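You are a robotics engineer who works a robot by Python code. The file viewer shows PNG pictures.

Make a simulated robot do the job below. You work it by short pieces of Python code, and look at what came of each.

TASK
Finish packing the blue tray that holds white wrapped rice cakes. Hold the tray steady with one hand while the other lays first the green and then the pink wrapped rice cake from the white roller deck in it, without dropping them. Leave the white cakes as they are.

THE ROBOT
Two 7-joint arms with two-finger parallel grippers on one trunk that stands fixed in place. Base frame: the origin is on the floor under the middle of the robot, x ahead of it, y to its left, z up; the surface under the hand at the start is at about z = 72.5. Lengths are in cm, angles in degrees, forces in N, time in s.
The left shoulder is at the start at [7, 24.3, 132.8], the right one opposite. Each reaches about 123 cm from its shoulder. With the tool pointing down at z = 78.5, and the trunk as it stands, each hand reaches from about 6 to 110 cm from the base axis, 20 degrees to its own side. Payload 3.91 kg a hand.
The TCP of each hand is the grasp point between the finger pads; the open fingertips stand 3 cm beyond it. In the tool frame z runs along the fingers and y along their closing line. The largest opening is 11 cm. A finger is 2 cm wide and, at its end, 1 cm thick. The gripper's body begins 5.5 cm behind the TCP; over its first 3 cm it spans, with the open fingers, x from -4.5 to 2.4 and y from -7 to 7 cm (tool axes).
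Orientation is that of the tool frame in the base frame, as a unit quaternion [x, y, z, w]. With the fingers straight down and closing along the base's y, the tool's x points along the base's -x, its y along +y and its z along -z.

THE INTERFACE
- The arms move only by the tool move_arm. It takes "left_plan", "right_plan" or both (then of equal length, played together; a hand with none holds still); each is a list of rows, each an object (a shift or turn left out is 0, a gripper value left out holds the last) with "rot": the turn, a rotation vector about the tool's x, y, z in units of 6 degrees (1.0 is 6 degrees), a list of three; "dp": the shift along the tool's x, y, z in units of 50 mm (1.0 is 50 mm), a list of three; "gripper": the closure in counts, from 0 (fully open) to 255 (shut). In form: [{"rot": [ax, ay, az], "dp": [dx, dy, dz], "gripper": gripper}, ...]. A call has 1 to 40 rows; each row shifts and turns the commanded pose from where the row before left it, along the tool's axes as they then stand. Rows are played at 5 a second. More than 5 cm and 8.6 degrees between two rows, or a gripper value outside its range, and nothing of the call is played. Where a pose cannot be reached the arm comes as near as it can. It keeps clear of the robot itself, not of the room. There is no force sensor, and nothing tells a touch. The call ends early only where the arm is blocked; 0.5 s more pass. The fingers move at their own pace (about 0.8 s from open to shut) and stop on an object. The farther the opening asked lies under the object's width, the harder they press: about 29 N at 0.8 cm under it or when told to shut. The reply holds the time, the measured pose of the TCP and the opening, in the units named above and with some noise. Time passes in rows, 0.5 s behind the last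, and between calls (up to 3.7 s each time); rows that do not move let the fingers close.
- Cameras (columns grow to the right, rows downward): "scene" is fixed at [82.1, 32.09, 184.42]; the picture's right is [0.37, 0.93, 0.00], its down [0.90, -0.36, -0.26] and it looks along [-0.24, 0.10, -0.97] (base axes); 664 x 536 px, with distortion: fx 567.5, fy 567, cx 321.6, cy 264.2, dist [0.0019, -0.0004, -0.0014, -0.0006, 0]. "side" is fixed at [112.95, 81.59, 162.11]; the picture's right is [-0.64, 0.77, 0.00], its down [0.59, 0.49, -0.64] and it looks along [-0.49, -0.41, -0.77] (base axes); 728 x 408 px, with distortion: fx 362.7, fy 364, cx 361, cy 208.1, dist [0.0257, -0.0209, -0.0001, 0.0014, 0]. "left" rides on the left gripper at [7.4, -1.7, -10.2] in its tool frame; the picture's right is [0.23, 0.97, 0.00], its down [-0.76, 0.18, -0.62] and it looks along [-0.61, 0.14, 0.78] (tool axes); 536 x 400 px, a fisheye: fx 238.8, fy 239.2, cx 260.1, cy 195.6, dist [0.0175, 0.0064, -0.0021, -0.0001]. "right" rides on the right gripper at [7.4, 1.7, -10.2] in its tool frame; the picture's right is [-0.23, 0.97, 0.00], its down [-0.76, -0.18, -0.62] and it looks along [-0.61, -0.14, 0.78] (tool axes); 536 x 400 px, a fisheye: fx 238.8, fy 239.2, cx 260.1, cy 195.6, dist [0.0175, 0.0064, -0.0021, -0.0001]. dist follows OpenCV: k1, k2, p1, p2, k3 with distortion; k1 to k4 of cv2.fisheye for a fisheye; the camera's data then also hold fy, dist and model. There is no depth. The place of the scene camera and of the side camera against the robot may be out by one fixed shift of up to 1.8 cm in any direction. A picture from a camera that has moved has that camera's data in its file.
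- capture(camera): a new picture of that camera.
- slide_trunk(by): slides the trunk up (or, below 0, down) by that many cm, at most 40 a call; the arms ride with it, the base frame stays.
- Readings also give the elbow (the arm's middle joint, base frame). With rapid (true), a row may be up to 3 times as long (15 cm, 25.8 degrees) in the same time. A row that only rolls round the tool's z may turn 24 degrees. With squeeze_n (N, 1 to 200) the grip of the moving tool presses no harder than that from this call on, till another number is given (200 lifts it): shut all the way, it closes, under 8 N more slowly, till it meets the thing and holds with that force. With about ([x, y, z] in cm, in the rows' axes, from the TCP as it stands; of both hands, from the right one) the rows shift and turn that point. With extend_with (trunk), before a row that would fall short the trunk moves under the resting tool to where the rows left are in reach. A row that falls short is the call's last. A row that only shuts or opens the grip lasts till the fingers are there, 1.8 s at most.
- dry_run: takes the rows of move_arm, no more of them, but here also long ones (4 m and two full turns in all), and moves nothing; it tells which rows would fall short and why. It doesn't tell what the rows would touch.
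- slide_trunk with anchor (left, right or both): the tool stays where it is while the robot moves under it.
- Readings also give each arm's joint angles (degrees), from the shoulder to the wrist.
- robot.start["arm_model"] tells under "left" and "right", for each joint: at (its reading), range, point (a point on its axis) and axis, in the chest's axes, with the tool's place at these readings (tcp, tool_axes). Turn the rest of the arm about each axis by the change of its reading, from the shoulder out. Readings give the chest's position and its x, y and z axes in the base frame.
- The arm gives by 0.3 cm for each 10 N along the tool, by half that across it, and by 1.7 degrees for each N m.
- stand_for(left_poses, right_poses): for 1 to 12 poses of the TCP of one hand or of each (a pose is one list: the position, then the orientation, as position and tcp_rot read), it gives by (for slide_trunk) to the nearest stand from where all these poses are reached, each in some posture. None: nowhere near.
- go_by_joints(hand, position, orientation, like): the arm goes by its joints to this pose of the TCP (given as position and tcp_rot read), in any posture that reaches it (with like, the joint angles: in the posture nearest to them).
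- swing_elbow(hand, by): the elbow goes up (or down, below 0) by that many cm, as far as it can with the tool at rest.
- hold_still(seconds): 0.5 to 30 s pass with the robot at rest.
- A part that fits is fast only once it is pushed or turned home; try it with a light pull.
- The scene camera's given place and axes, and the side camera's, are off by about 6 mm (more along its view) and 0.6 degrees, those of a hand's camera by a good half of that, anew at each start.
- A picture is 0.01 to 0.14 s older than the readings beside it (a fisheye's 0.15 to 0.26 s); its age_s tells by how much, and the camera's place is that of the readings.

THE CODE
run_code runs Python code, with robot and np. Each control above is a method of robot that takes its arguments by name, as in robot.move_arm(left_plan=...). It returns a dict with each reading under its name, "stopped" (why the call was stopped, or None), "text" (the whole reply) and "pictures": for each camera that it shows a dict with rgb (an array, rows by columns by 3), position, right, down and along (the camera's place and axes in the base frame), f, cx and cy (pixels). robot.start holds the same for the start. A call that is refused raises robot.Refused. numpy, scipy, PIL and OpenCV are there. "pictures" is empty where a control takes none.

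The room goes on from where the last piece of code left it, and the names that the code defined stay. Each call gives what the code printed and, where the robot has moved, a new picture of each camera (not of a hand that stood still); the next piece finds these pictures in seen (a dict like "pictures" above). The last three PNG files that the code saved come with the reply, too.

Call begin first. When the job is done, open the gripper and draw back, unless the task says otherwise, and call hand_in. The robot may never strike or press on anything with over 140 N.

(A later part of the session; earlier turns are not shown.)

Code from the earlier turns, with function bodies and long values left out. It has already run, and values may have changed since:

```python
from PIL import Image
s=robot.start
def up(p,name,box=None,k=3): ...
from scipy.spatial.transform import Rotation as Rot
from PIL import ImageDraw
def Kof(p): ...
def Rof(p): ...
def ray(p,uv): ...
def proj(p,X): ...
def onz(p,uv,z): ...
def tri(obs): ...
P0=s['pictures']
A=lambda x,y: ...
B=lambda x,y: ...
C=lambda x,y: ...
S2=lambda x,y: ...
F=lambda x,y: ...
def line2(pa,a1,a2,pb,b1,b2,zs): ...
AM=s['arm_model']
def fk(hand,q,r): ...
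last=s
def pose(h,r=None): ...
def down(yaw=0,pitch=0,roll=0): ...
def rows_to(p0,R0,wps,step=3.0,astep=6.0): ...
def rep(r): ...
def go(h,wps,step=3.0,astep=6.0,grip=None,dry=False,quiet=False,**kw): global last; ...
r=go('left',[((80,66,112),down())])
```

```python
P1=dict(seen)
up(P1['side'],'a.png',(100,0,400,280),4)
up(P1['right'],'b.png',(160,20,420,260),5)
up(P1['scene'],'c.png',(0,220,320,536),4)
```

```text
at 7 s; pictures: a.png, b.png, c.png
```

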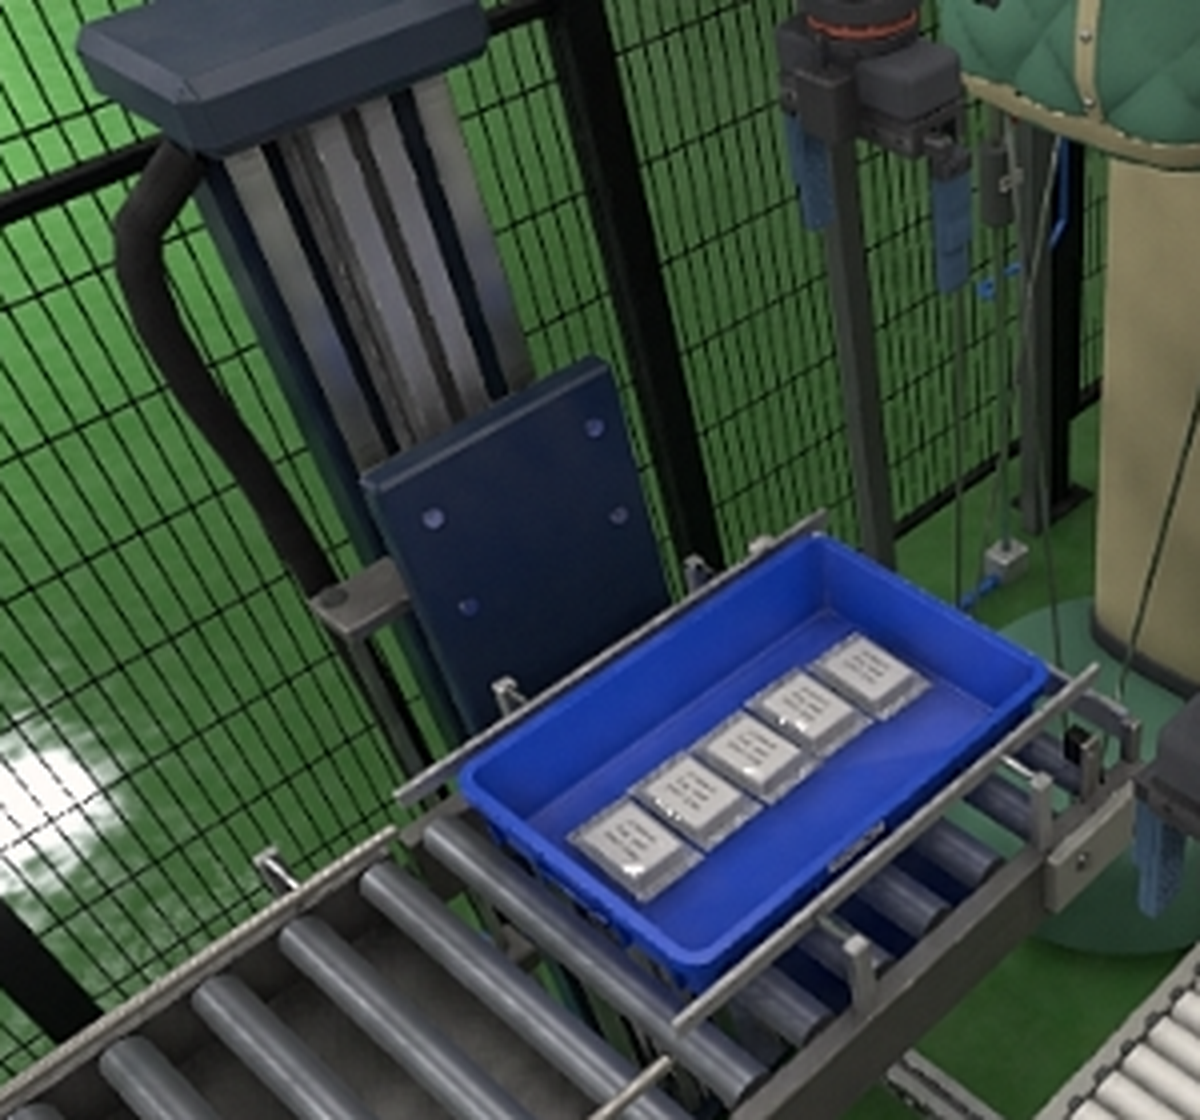

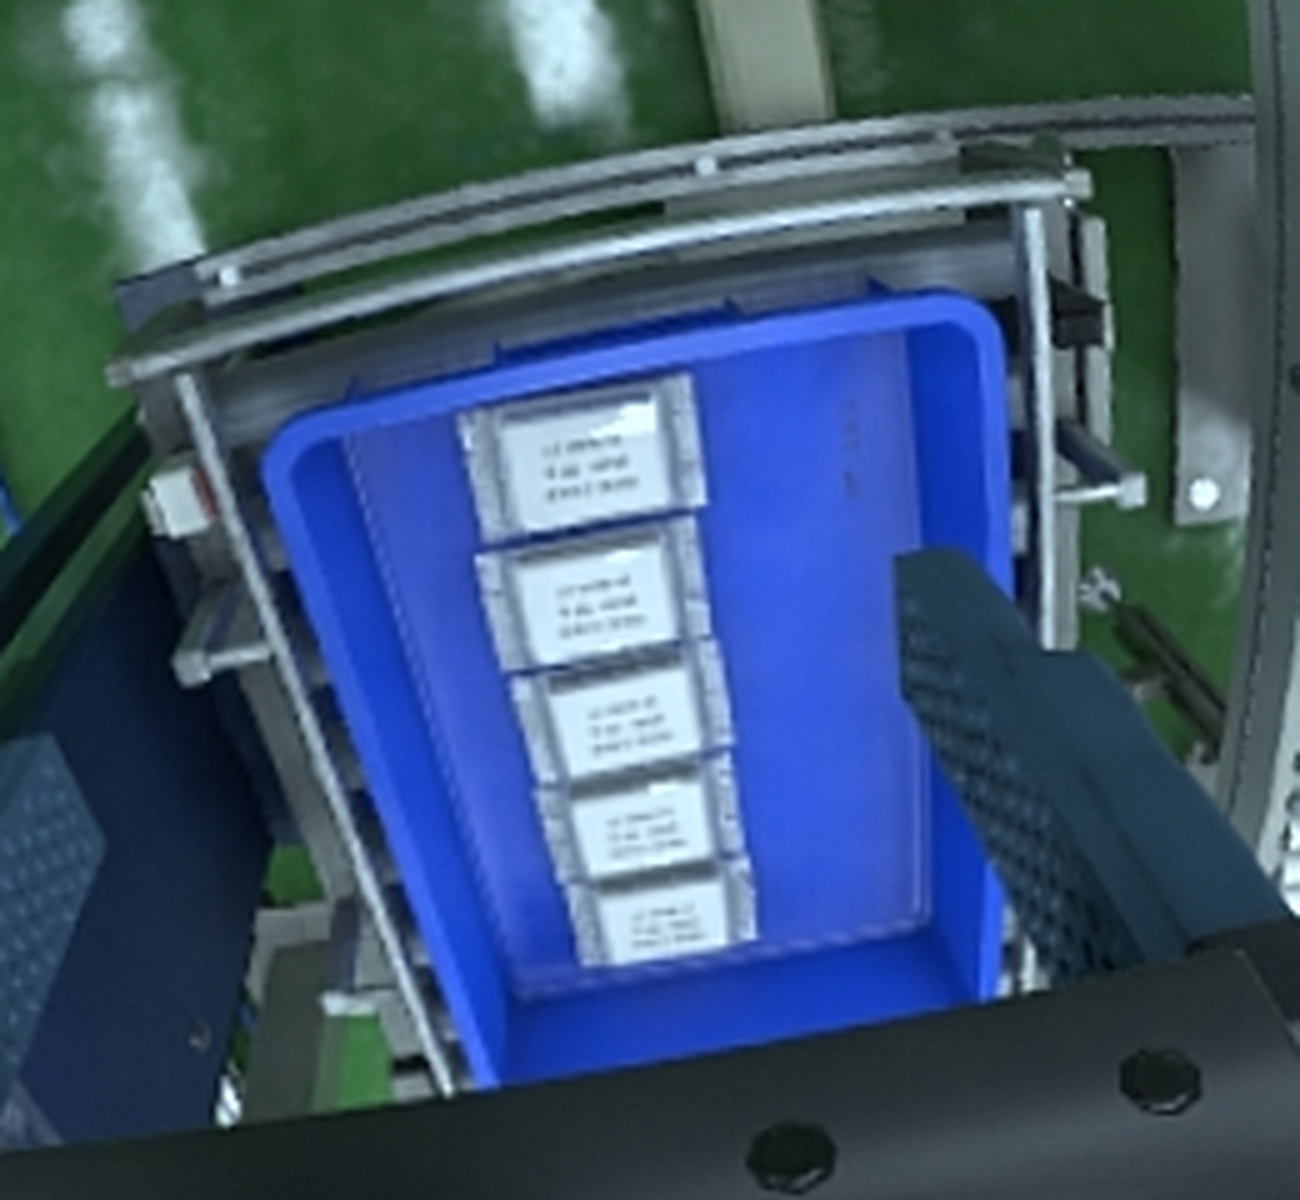

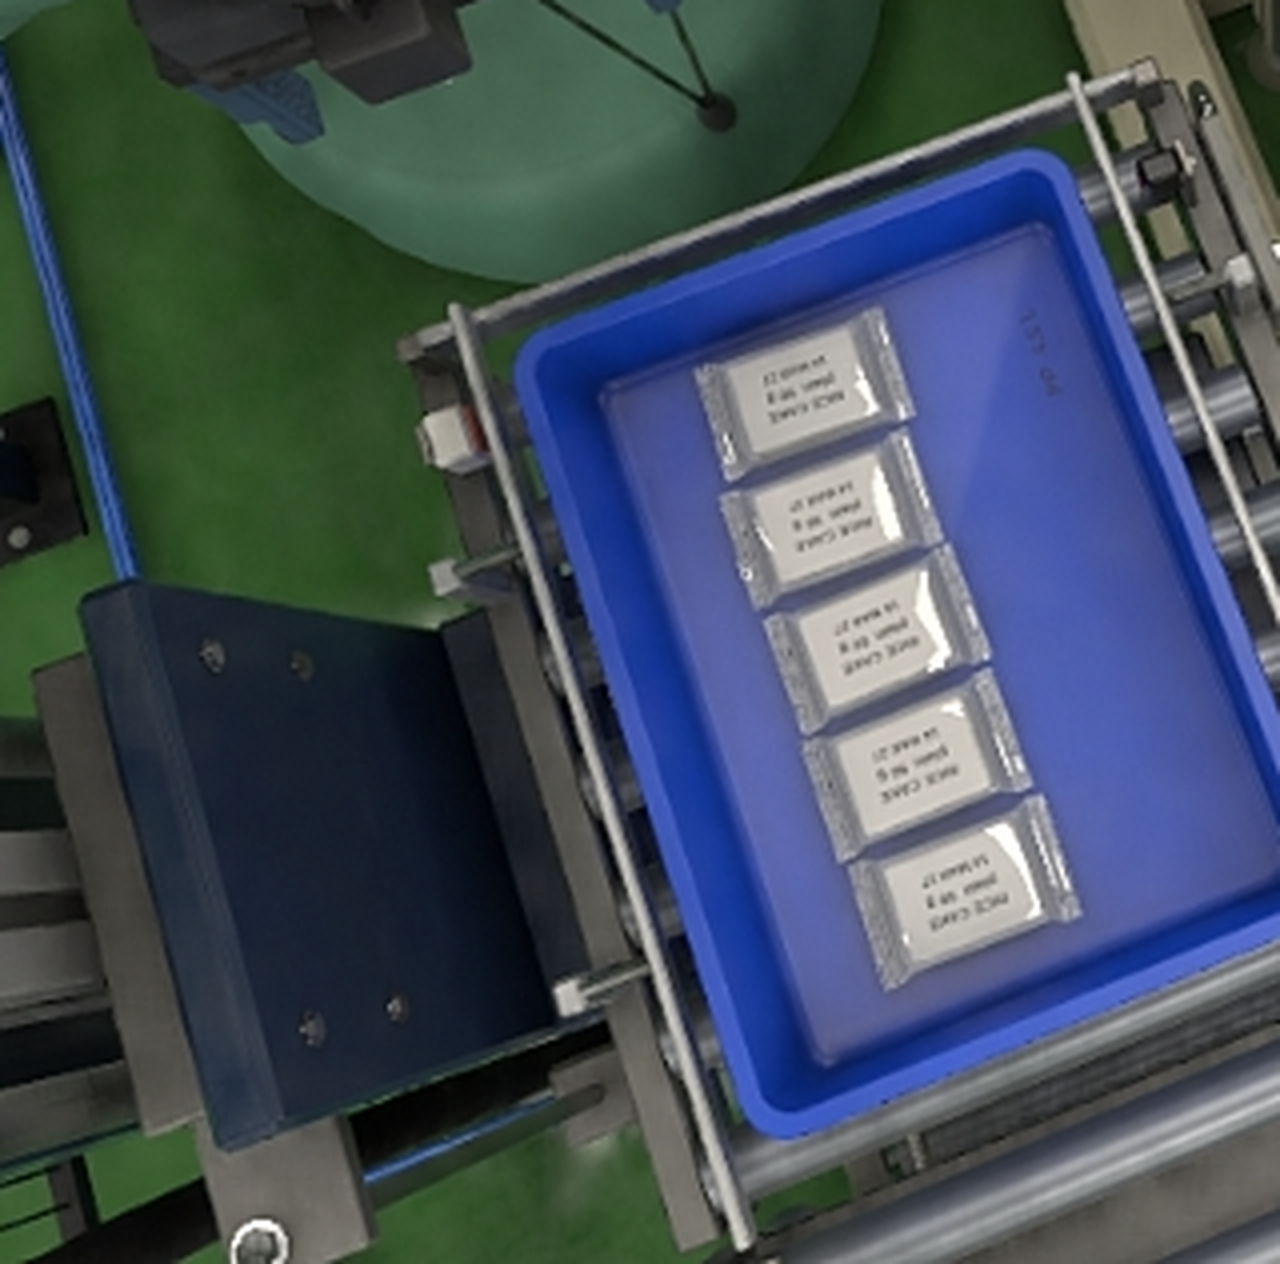

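```python
def mk(x0,y0,k): return lambda x,y:(x0+(x+.5)/k-.5,y0+(y+.5)/k-.5)
a=mk(100,0,4);b=mk(160,20,5);c=mk(0,220,4)
sc,sd,rr=P1['scene'],P1['side'],P1['right']
T={'bolt nt':[(sd,a(595,427)),(sc,c(211,655))],'bolt ft':[(sd,a(433,517)),(sc,c(311,1029))],
'plate nt':[(sd,a(608,367)),(sc,c(140,582))],
'barL':[(sc,c(1145,70)),(rr,b(1077,183))],'barR':[(sc,c(408,349)),(rr,b(120,369))],
'rodLn':[(sc,c(1074,76)),(rr,b(1033,210)),(sd,a(1097,668))],'rodRn':[(sc,c(455,308)),(rr,b(183,377)),(sd,a(826,516))],
'rim nr':[(sc,c(531,346)),(rr,b(287,438)),(sd,a(822,539))],'rim nl':[(sc,c(1050,164)),(rr,b(975,311)),(sd,a(1042,668))],
'floor nr':[(sc,c(607,391)),(sd,a(828,615))],'floor fr':[(sc,c(820,1062)),(rr,b(523,993))],
'tw1':[(sc,c(803,389)),(rr,b(587,468)),(sd,a(868,667))],'tw5':[(sc,c(964,893)),(rr,b(663,922)),(sd,a(632,840))],
'tw1 corner':[(sc,c(914,416)),(rr,b(706,504)),(sd,a(886,719))],'tw3 corner':[(sc,c(990,662)),(rr,b(733,744)),(sd,a(771,802))],
'PP':[(sc,c(1043,352)),(rr,b(851,447))],
}
for k,o in T.items(): print(k,*tri(o))
for uv in (a(485,40),a(470,0),a(220,157),a(80,45)):
    o,d=ray(sd,uv); print([o+d*(y-o[1])/d[1] for y in(-4,-6,-8,-20)])
def mark(p,X,name,box=None,k=3,col='red'):
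    im=Image.fromarray(p['rgb']); x0=y0=0
    if box: im=im.crop(box); x0,y0=box[:2]
    im=im.resize((int(im.width*k),int(im.height*k)),Image.LANCZOS); d=ImageDraw.Draw(im)
    for u,v in proj(p,X):
        u=(u-x0+.5)*k-.5;v=(v-y0+.5)*k-.5; d.line([u-4,v,u+4,v],fill=col);d.line([u,v-4,u,v+4],fill=col)
    im.save(name)
def tips(h,r=None):
    r=r or last; p,R=pose(h,r); g=r[h+'_finger_gap']/2
    return np.array([p+R.apply([x,sg*y,3]) for sg in(-1,1) for x in(-1,1) for y in(g,g+1)])
X=np.r_[tips('left'),tips('right')]
mark(sd,X,'a.png',(280,0,500,290),4)
mark(rr,tips('right'),'b.png',None,2.5)
mark(P1['left'],tips('left'),'c.png',None,2.5)
```

```text
bolt nt [63.24 -3.47 98.43] [0.3886884594461153, 0.3886884594461214]
bolt ft [77.32 -3.5  98.49] [0.40644290248280784, 0.4064429024828016]
plate nt [ 60.68  -3.68 102.13] [0.4492742877297852, 0.4492742877297657]
barL [50.65 37.15 85.18] [0.8071689078834207, 0.8071689078834302]
barR [50.74  3.22 87.  ] [0.11401240176993031, 0.11401240176994214]
rodLn [50.81 34.16 88.02] [0.7855029921207569, 0.8969424823581618, 0.21446370761476416]
rodRn [50.9   5.99 88.26] [0.6987143280981031, 0.6744434666678978, 0.5033760780989606]
rim nr [53.81  8.73 88.98] [0.5852805708808716, 0.5170915282033358, 0.39657913899439123]
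rim nl [54.08 31.65 88.66] [0.6388274571937206, 0.7796331842630566, 0.14346875605247486]
floor nr [54.55  9.46 81.56] [0.3390107779059452, 0.3390107779059573]
floor fr [85.19  9.56 83.12] [0.2348414716628605, 0.2348414716628578]
tw1 [58.71 18.02 84.26] [0.673617998784742, 0.6857456998377603, 0.3223718857059712]
tw5 [81.45 17.31 83.6 ] [0.5920842383433251, 0.5166100554555455, 0.26149661625838605]
tw1 corner [61.36 22.19 83.26] [0.5449801967883563, 0.7168405541876796, 0.3278569094122509]
tw3 corner [72.64 21.69 83.1 ] [0.40785480207603747, 0.4978070449692339, 0.20245615068824838]
PP [60.47 28.23 82.82] [0.6657452410174093, 0.6657452410174198]
[array([ 63.53,  -4.  , 125.3 ]), array([ 62.38,  -6.  , 124.44]), array([ 61.22,  -8.  , 123.58]), array([ 54.3 , -20.  , 118.42])]
[array([ 63.78,  -4.  , 127.59]), array([ 62.63,  -6.  , 126.78]), array([ 61.48,  -8.  , 125.97]), array([ 54.59, -20.  , 121.13])]
[array([ 81.17,  -4.  , 124.64]), array([ 80.42,  -6.  , 123.76]), array([ 79.68,  -8.  , 122.88]), array([ 75.23, -20.  , 117.63])]
[array([ 85.39,  -4.  , 131.71]), array([ 84.74,  -6.  , 131.  ]), array([ 84.1 ,  -8.  , 130.29]), array([ 80.23, -20.  , 126.03])]
at 7 s; pictures: a.png, b.png, c.png
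```

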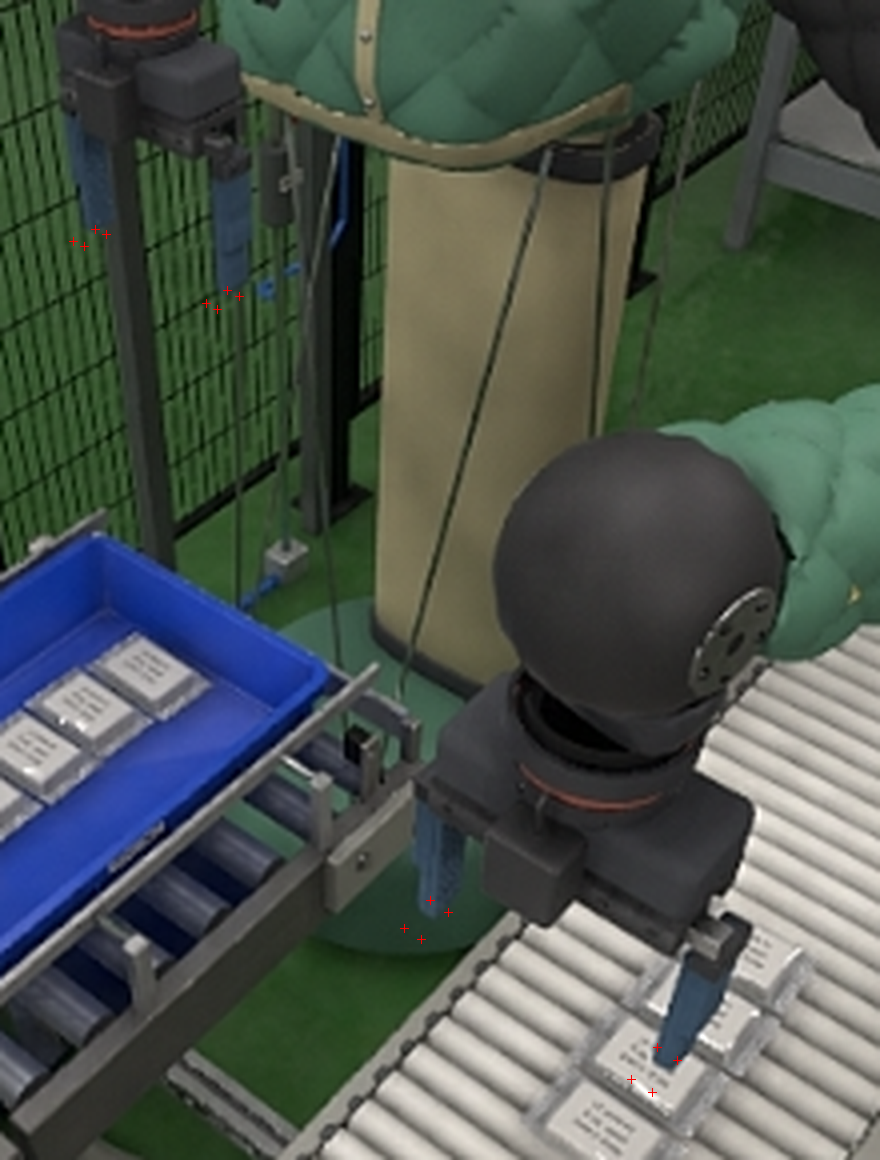

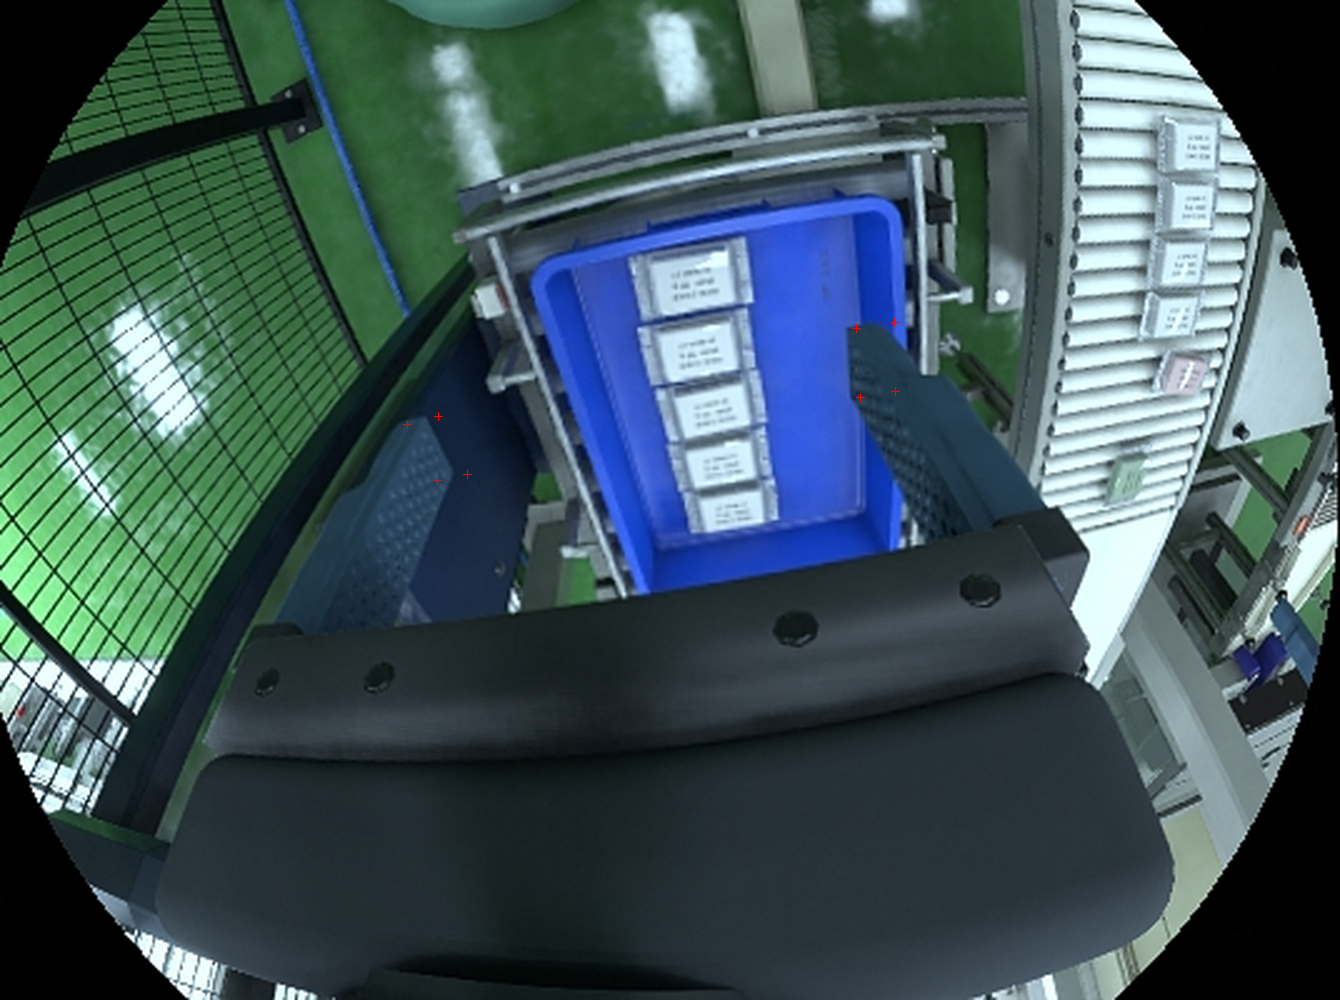

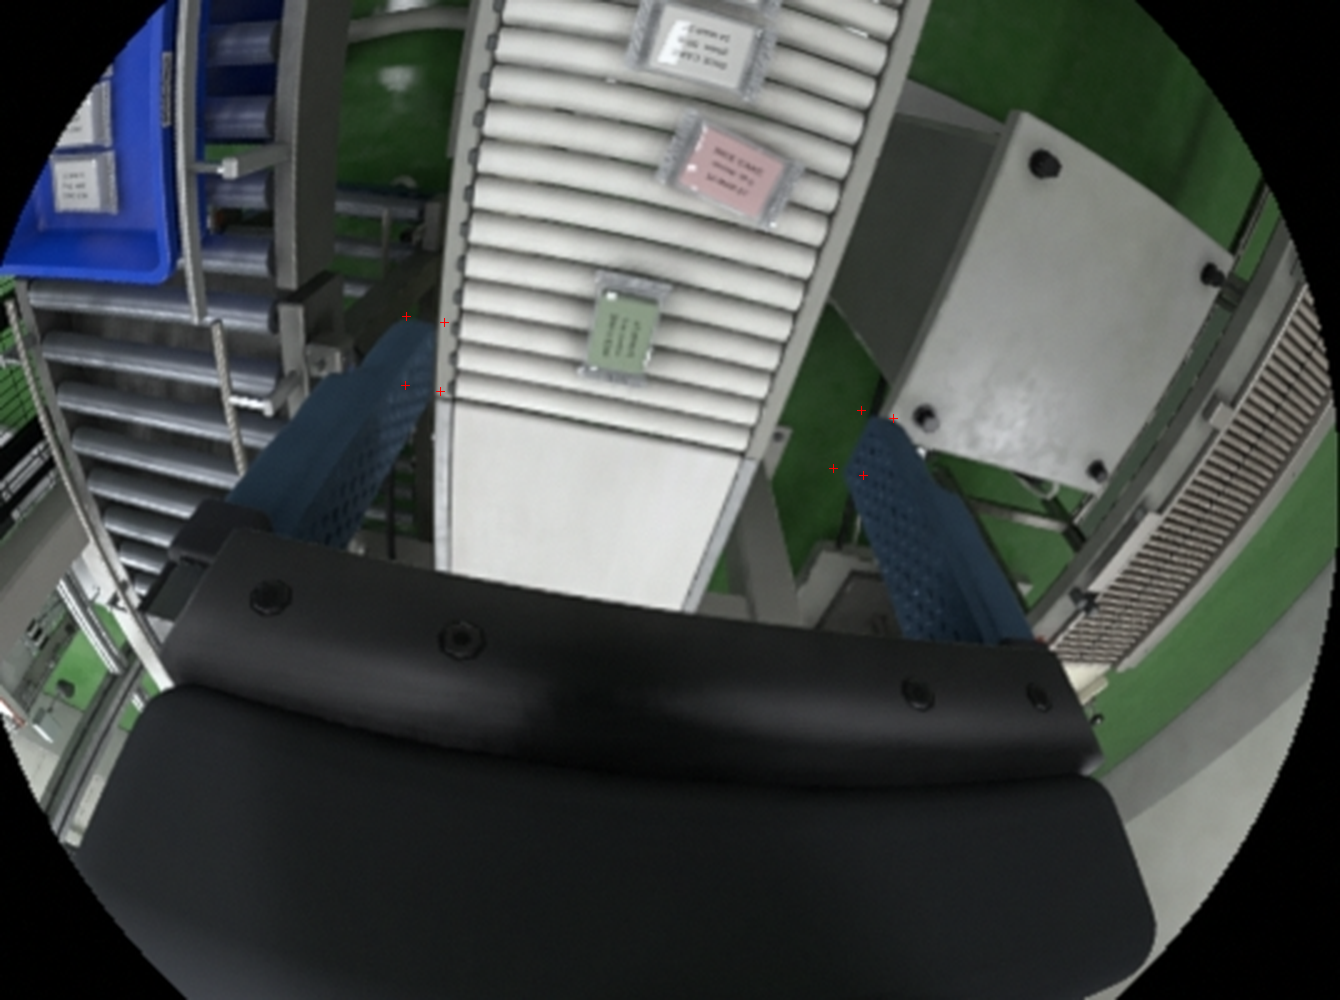

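```python
from scipy.optimize import least_squares
def fk2(hand,q,r):
    m=AM[hand]; Rm=np.eye(3); t=np.zeros(3); out=[]
    for i in range(7):
        p=np.array(m['point'][i]); a=np.array(m['axis'][i]); a=a/np.linalg.norm(a)
        out.append(Rm@p+t)
        Ri=Rot.from_rotvec(a*np.radians(q[i]-m['at'][i])).as_matrix()
        t=Rm@(p-Ri@p)+t; Rm=Rm@Ri
    out.append(Rm@np.array(m['tcp'])+t)
    Cx=np.array(r['chest axes']).T
    return np.array(out)@Cx.T+np.array(r['chest position']), Rot.from_matrix(Cx@Rm@np.array(m['tool_axes']).T)
def colclear(J):
    lo=np.array([59.5,-22,0]);hi=np.array([82,-4,128])
    P=np.r_[np.linspace(J[1],J[3],25),np.linspace(J[3],J[5],25)]
    return np.linalg.norm(np.maximum(0,np.maximum(lo-P,P-hi)),axis=1).min()
def ik(hand,p,R,ez,q0):
    def f(q):
        J,Rr=fk2(hand,q,last)
        return np.r_[J[-1]-p,30*(Rr*R.inv()).as_rotvec(),0.2*(J[3][2]-ez)]
    rg=np.array(AM[hand]['range'])
    o=least_squares(f,np.clip(q0,rg[:,0]+1,rg[:,1]-1),bounds=(rg[:,0],rg[:,1]))
    J,_=fk2(hand,o.x,last); return o.x,J,np.abs(o.fun[:6]).max()
print('now',colclear(fk2('right',last['right_joint angles'],last)[0]),'start',colclear(fk2('right',s['right_joint angles'],s)[0]))
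for yaw in(-90,90):
  for pit in (0,-15):
    R=Rot.from_euler('y',pit,degrees=True)*down(yaw)
    for ez in(90,100,115,130,140,145,150,155):
        q,J,e=ik('right',np.array([53.6,14,88.5]),R,ez,np.array(last['right_joint angles']))
        print(yaw,pit,ez,q.round(0),'elbow',J[3].round(0),'err %.2f clr %.1f'%(e,colclear(J)))
```

```text
now 13.309023890882097 start 3.7215853872454505
-90 0 90 [  36.   11.  -64.  111. -140.  114.  -14.] elbow [ 40. -31.  90.] err 0.00 clr 10.8
-90 0 100 [  51.   16.  -80.  111. -126.  101.   -2.] elbow [ 49. -35. 100.] err 0.00 clr 7.6
-90 0 115 [  71.   16. -100.  111. -112.   83.    8.] elbow [ 57. -35. 115.] err 0.00 clr 3.3
-90 0 130 [  89.   10. -118.  111. -102.   64.   14.] elbow [ 61. -30. 130.] err 0.00 clr 0.0
-90 0 140 [ 100.    2. -130.  111.  -94.   50.   17.] elbow [ 61. -23. 140.] err 0.00 clr 1.3
-90 0 145 [ 106.   -3. -136.  111.  -89.   41.   17.] elbow [ 60. -19. 145.] err 0.00 clr 2.6
-90 0 150 [ 113.  -10. -142.  111.  -82.   31.   16.] elbow [ 57. -12. 150.] err 0.00 clr 6.0
-90 0 155 [ 117.  -17. -147.  111.  -74.   23.   12.] elbow [ 54.  -7. 153.] err 0.09 clr 9.6
-90 -15 90 [  36.   12.  -69.  115. -155.  110.  -14.] elbow [ 40. -32.  90.] err 0.00 clr 14.0
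-90 -15 100 [  52.   16.  -84.  115. -141.  101.    1.] elbow [ 49. -36. 100.] err 0.00 clr 10.6
-90 -15 115 [  72.   15. -103.  115. -128.   86.   16.] elbow [ 57. -35. 115.] err 0.00 clr 4.2
-90 -15 130 [  89.    8. -120.  115. -120.   70.   27.] elbow [ 61. -29. 130.] err 0.00 clr 0.3
-90 -15 140 [ 101.    0. -131.  115. -115.   56.   35.] elbow [ 61. -21. 140.] err 0.00 clr 2.8
-90 -15 145 [ 106.   -5. -136.  115. -113.   49.   39.] elbow [ 60. -17. 145.] err 0.00 clr 4.6
-90 -15 150 [ 113.  -13. -142.  115. -111.   39.   45.] elbow [ 57. -10. 150.] err 0.00 clr 8.3
-90 -15 155 [ 118.  -20. -147.  115. -111.   30.   51.] elbow [ 53.  -4. 154.] err 0.07 clr 12.8
90 0 90 [  60.   16.  -89.  112. -121.   94. -172.] elbow [ 53. -36. 106.] err 1.73 clr 6.6
90 0 100 [  64.   16.  -92.  112. -118.   91. -172.] elbow [ 55. -36. 109.] err 1.07 clr 5.5
90 0 115 [  71.   16. -100.  111. -112.   83. -172.] elbow [ 57. -35. 115.] err 0.00 clr 3.3
90 0 130 [  89.   10. -118.  111. -102.   64. -166.] elbow [ 61. -30. 130.] err 0.00 clr 0.0
90 0 140 [ 100.    2. -130.  111.  -94.   50. -163.] elbow [ 61. -23. 140.] err 0.00 clr 1.3
90 0 145 [ 106.   -3. -136.  111.  -89.   41. -163.] elbow [ 60. -19. 145.] err 0.00 clr 2.6
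90 0 150 [ 113.  -10. -142.  111.  -82.   31. -164.] elbow [ 57. -12. 150.] err 0.00 clr 6.0
90 0 155 [ 117.  -17. -147.  111.  -74.   23. -168.] elbow [ 54.  -7. 153.] err 0.09 clr 9.7
90 -15 90 [  57.   16.  -89.  116. -138.   98. -172.] elbow [ 52. -36. 104.] err 0.98 clr 8.8
90 -15 100 [  59.   16.  -91.  116. -136.   96. -172.] elbow [ 53. -36. 105.] err 0.40 clr 8.0
90 -15 115 [  72.   15. -103.  115. -128.   86. -164.] elbow [ 57. -35. 115.] err 0.00 clr 4.2
90 -15 130 [  89.    8. -120.  115. -120.   70. -153.] elbow [ 61. -29. 130.] err 0.00 clr 0.3
90 -15 140 [ 101.    0. -131.  115. -115.   56. -145.] elbow [ 61. -21. 140.] err 0.00 clr 2.8
90 -15 145 [ 106.   -5. -136.  115. -113.   49. -141.] elbow [ 60. -17. 145.] err 0.00 clr 4.6
90 -15 150 [ 113.  -13. -142.  115. -111.   39. -135.] elbow [ 57. -10. 150.] err 0.00 clr 8.4
90 -15 155 [ 118.  -20. -147.  115. -111.   30. -129.] elbow [ 53.  -4. 154.] err 0.07 clr 12.8
at 7 s; pictures: none, as the robot has not moved
```

```python
print('fence post foot',onz(sc,(5,340),0), onz(rr,F(300,110),0))
keep=last
for dz in (0,8):
  last=dict(keep); last['chest position']=np.array(keep['chest position'])+[0,0,dz]
  for y in(14,19):
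    for pit in (0,-10):
      R=Rot.from_euler('y',pit,degrees=True)*down(-90)
      for ez in(148,152,156,160):
        q,J,e=ik('right',np.array([53.6,y,88.5]),R,ez,np.array(last['right_joint angles']))
        print(dz,y,pit,ez,q.round(0),'elbow',J[3].round(0),'err %.2f clr %.1f'%(e,colclear(J)))
last=keep
```

```text
fence post foot [ 21.8  -54.47   0.  ] [ 24.19 -54.98   0.  ]
0 14 0 148 [ 110.   -7. -140.  111.  -85.   35.   17.] elbow [ 58. -15. 148.] err 0.00 clr 4.2
0 14 0 152 [ 115.  -14. -145.  111.  -77.   26.   14.] elbow [ 56.  -9. 152.] err 0.00 clr 8.3
0 14 0 156 [ 117.  -17. -147.  111.  -74.   23.   12.] elbow [ 54.  -7. 153.] err 0.13 clr 9.7
0 14 0 160 [ 117.  -17. -147.  111.  -73.   23.   12.] elbow [ 54.  -7. 153.] err 0.31 clr 9.9
0 14 -10 148 [ 110.   -8. -139.  114. -104.   40.   35.] elbow [ 58. -14. 148.] err 0.00 clr 5.7
0 14 -10 152 [ 116.  -15. -145.  114. -102.   31.   38.] elbow [ 55.  -8. 152.] err 0.00 clr 9.7
0 14 -10 156 [ 118.  -19. -147.  114. -101.   26.   40.] elbow [ 53.  -5. 154.] err 0.11 clr 11.8
0 14 -10 160 [ 119.  -19. -147.  114. -100.   26.   40.] elbow [ 53.  -4. 154.] err 0.30 clr 12.1
0 19 0 148 [ 110.  -12. -139.  107.  -79.   35.   14.] elbow [ 57. -10. 148.] err 0.00 clr 7.6
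0 19 0 152 [ 116.  -20. -145.  107.  -68.   25.    9.] elbow [ 54.  -4. 152.] err 0.00 clr 12.5
0 19 0 156 [ 119.  -23. -147.  107.  -61.   22.    4.] elbow [ 52.  -1. 153.] err 0.12 clr 14.5
0 19 0 160 [ 119.  -23. -147.  107.  -61.   21.    4.] elbow [ 52.  -1. 154.] err 0.29 clr 14.7
0 19 -10 148 [ 110.  -13. -138.  110.  -99.   39.   33.] elbow [ 57.  -9. 148.] err 0.00 clr 8.7
0 19 -10 152 [ 116.  -21. -144.  110.  -94.   29.   35.] elbow [ 53.  -3. 152.] err 0.00 clr 13.6
0 19 -10 156 [ 118.  -23. -145.  110.  -92.   26.   35.] elbow [ 52.  -1. 153.] err 0.12 clr 15.3
0 19 -10 160 [ 119.  -23. -145.  110.  -92.   26.   35.] elbow [ 52.  -1. 153.] err 0.27 clr 15.3
8 14 0 148 [ 101.   -8. -142.  106.  -93.   36.   20.] elbow [ 60. -15. 148.] err 0.00 clr 3.7
8 14 0 152 [ 106.  -14. -147.  106.  -88.   28.   20.] elbow [ 58.  -9. 151.] err 0.03 clr 7.1
8 14 0 156 [ 106.  -14. -147.  106.  -88.   28.   20.] elbow [ 58.  -9. 152.] err 0.21 clr 7.2
8 14 0 160 [ 106.  -14. -147.  106.  -88.   28.   20.] elbow [ 58.  -9. 152.] err 0.39 clr 7.4
8 14 -10 148 [ 101.   -9. -142.  109. -111.   41.   37.] elbow [ 60. -13. 148.] err 0.00 clr 5.1
8 14 -10 152 [ 106.  -15. -147.  109. -110.   34.   42.] elbow [ 58.  -8. 152.] err 0.02 clr 8.5
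8 14 -10 156 [ 106.  -15. -147.  109. -110.   33.   42.] elbow [ 58.  -8. 152.] err 0.21 clr 8.7
8 14 -10 160 [ 106.  -15. -147.  109. -109.   33.   42.] elbow [ 58.  -8. 152.] err 0.40 clr 8.9
8 19 0 148 [ 101.  -13. -141.  102.  -87.   36.   18.] elbow [ 59. -10. 148.] err 0.00 clr 7.3
8 19 0 152 [ 106.  -19. -147.  102.  -79.   27.   16.] elbow [ 56.  -4. 152.] err 0.01 clr 11.6
8 19 0 156 [ 107.  -20. -147.  102.  -79.   27.   16.] elbow [ 56.  -4. 152.] err 0.20 clr 11.8
8 19 0 160 [ 107.  -20. -147.  102.  -79.   27.   16.] elbow [ 56.  -4. 152.] err 0.38 clr 11.9
8 19 -10 148 [ 101.  -14. -141.  105. -106.   40.   35.] elbow [ 59.  -9. 148.] err 0.00 clr 8.3
8 19 -10 152 [ 107.  -21. -147.  105. -102.   31.   39.] elbow [ 56.  -3. 152.] err 0.00 clr 13.1
8 19 -10 156 [ 107.  -21. -147.  105. -102.   31.   39.] elbow [ 56.  -3. 152.] err 0.19 clr 13.3
8 19 -10 160 [ 108.  -22. -147.  105. -102.   31.   39.] elbow [ 56.  -2. 152.] err 0.38 clr 13.5
at 7 s; pictures: none, as the robot has not moved
```

```python
views=[('scene',P0['scene']),('side',P0['side']),('right',P0['right']),('left',P0['left']),('right',P1['right']),('left',P1['left'])]
def clr(): print('column clearance %.1f'%colclear(fk2('right',last['right_joint angles'],last)[0]))
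last=robot.swing_elbow(hand='right',by=18); rep(last); clr()
last=robot.swing_elbow(hand='left',by=15); rep(last)
r=go('right',[((51,18,109),down())]); clr()
```

```text
left [ 80.01  65.85 112.16] ypr [-0.    0.23 -0.11] gap 11.01 elbow [30.99, 70.73, 118.88] q [53.7, 61.7, -37.1, 83.3, 70.3, -106.8, 10.9]
right [ 52.12  15.91 116.08] ypr [0.11 0.23 0.  ] gap 11.0 elbow [49.46, -24.1, 166.53] q [130.3, 3.2, -122.4, 119.2, -60.7, 49.6, -86.9]
t 9.0 stopped None chest [1.15, 0.72, 132.75]
column clearance 19.9
left [ 79.97  65.86 112.2 ] ypr [-0.    0.11 -0.11] gap 11.01 elbow [29.47, 73.64, 134.3] q [94.0, 69.4, -95.9, 83.4, 91.4, -87.7, 13.9]
right [ 52.07  15.95 116.09] ypr [ 0.11  0.11 -0.11] gap 11.0 elbow [49.6, -23.95, 166.55] q [130.6, 3.0, -122.5, 119.2, -60.4, 49.4, -87.0]
t 11.6 stopped None chest [1.14, 0.72, 132.71]
left [ 79.97  65.92 112.16] ypr [-0.    0.11 -0.11] gap 11.01 elbow [29.42, 73.68, 134.07] q [94.0, 69.3, -95.8, 83.4, 91.4, -87.8, 14.0]
right [ 50.93  18.05 108.88] ypr [0.   0.   0.23] gap 11.0 elbow [51.13, -18.66, 163.25] q [127.0, -2.7, -126.1, 118.4, -65.8, 43.3, -81.5]
t 13.3 stopped None chest [1.28, 0.77, 132.58]
column clearance 17.6
at 13 s; pictures: scene, right, side
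```

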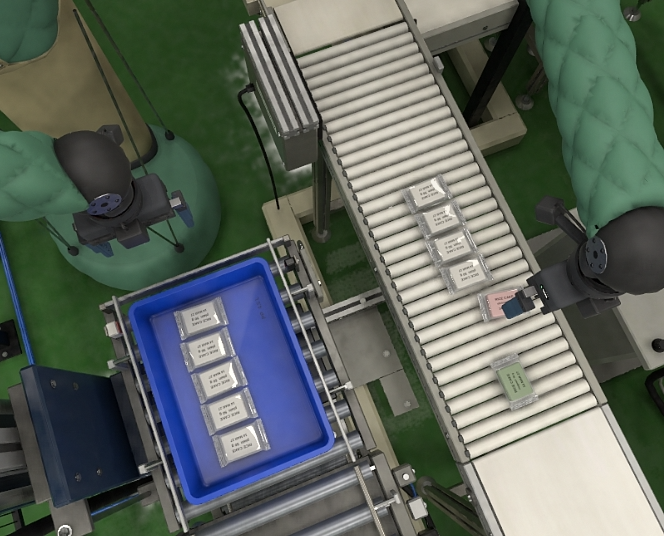

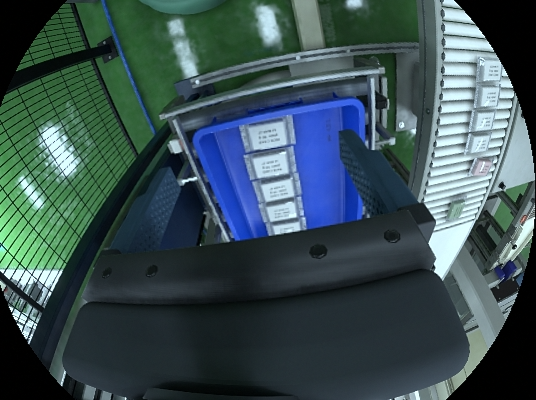

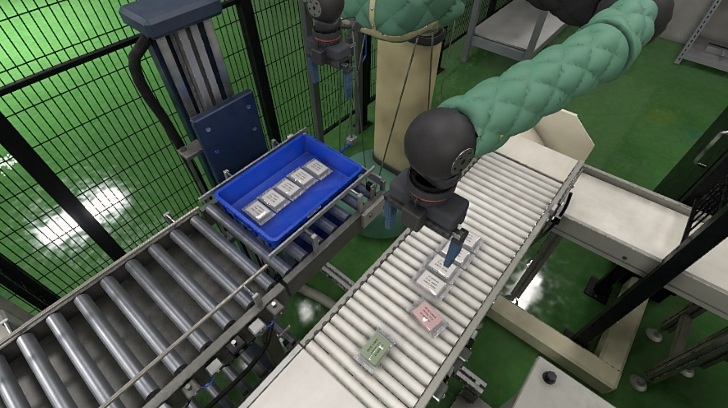

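```python
def snap(h):
    robot.hold_still(seconds=0.5) if False else None
    p=robot.capture(camera=h)['pictures'][h]; views.append((h,p)); return p
Ra=snap('right')
go('right',[((49,19,99),down())]); clr(); Rb=snap('right')
go('right',[((62,24,101),down())]); clr(); Rc=snap('right')
go('right',[((72,26,103),down())]); clr(); Rd=snap('right')
up(Rb,'a.png',(110,30,450,260),4);up(Rc,'b.png',(110,0,450,260),4);up(Rd,'c.png',(110,0,450,260),4)
```

```text
left [ 79.95  65.88 112.17] ypr [-0.    0.11 -0.11] gap 11.01 elbow [29.43, 73.57, 134.09] q [94.0, 69.5, -95.8, 83.6, 91.3, -87.7, 14.0]
right [49.02 18.98 99.  ] ypr [-0.11 -0.23  0.  ] gap 11.0 elbow [55.46, -14.82, 155.31] q [117.6, -7.0, -129.2, 117.1, -79.7, 41.6, -70.0]
t 14.7 stopped None chest [1.18, 0.74, 132.82]
column clearance 13.2
left [ 79.97  65.85 112.2 ] ypr [-0.    0.11 -0.11] gap 11.01 elbow [29.51, 73.45, 134.03] q [94.1, 69.5, -95.8, 83.7, 91.3, -87.8, 14.1]
right [ 62.01  23.96 101.12] ypr [0. 0. 0.] gap 11.0 elbow [57.28, -16.66, 150.77] q [112.0, -4.8, -125.6, 99.6, -70.3, 51.4, -89.3]
t 16.2 stopped None chest [1.21, 0.85, 132.73]
column clearance 10.8
left [ 79.99  65.88 112.17] ypr [-0.    0.11 -0.11] gap 11.01 elbow [29.32, 73.82, 134.19] q [94.0, 69.5, -95.8, 83.7, 91.3, -87.7, 14.1]
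right [ 72.04  25.95 103.06] ypr [0. 0. 0.] gap 11.0 elbow [58.62, -16.47, 148.06] q [108.4, -5.0, -123.7, 85.7, -65.9, 57.9, -101.6]
t 18.0 stopped None chest [1.33, 0.84, 132.82]
column clearance 10.7
at 18 s; pictures: scene, right, side, a.png, b.png, c.png
```

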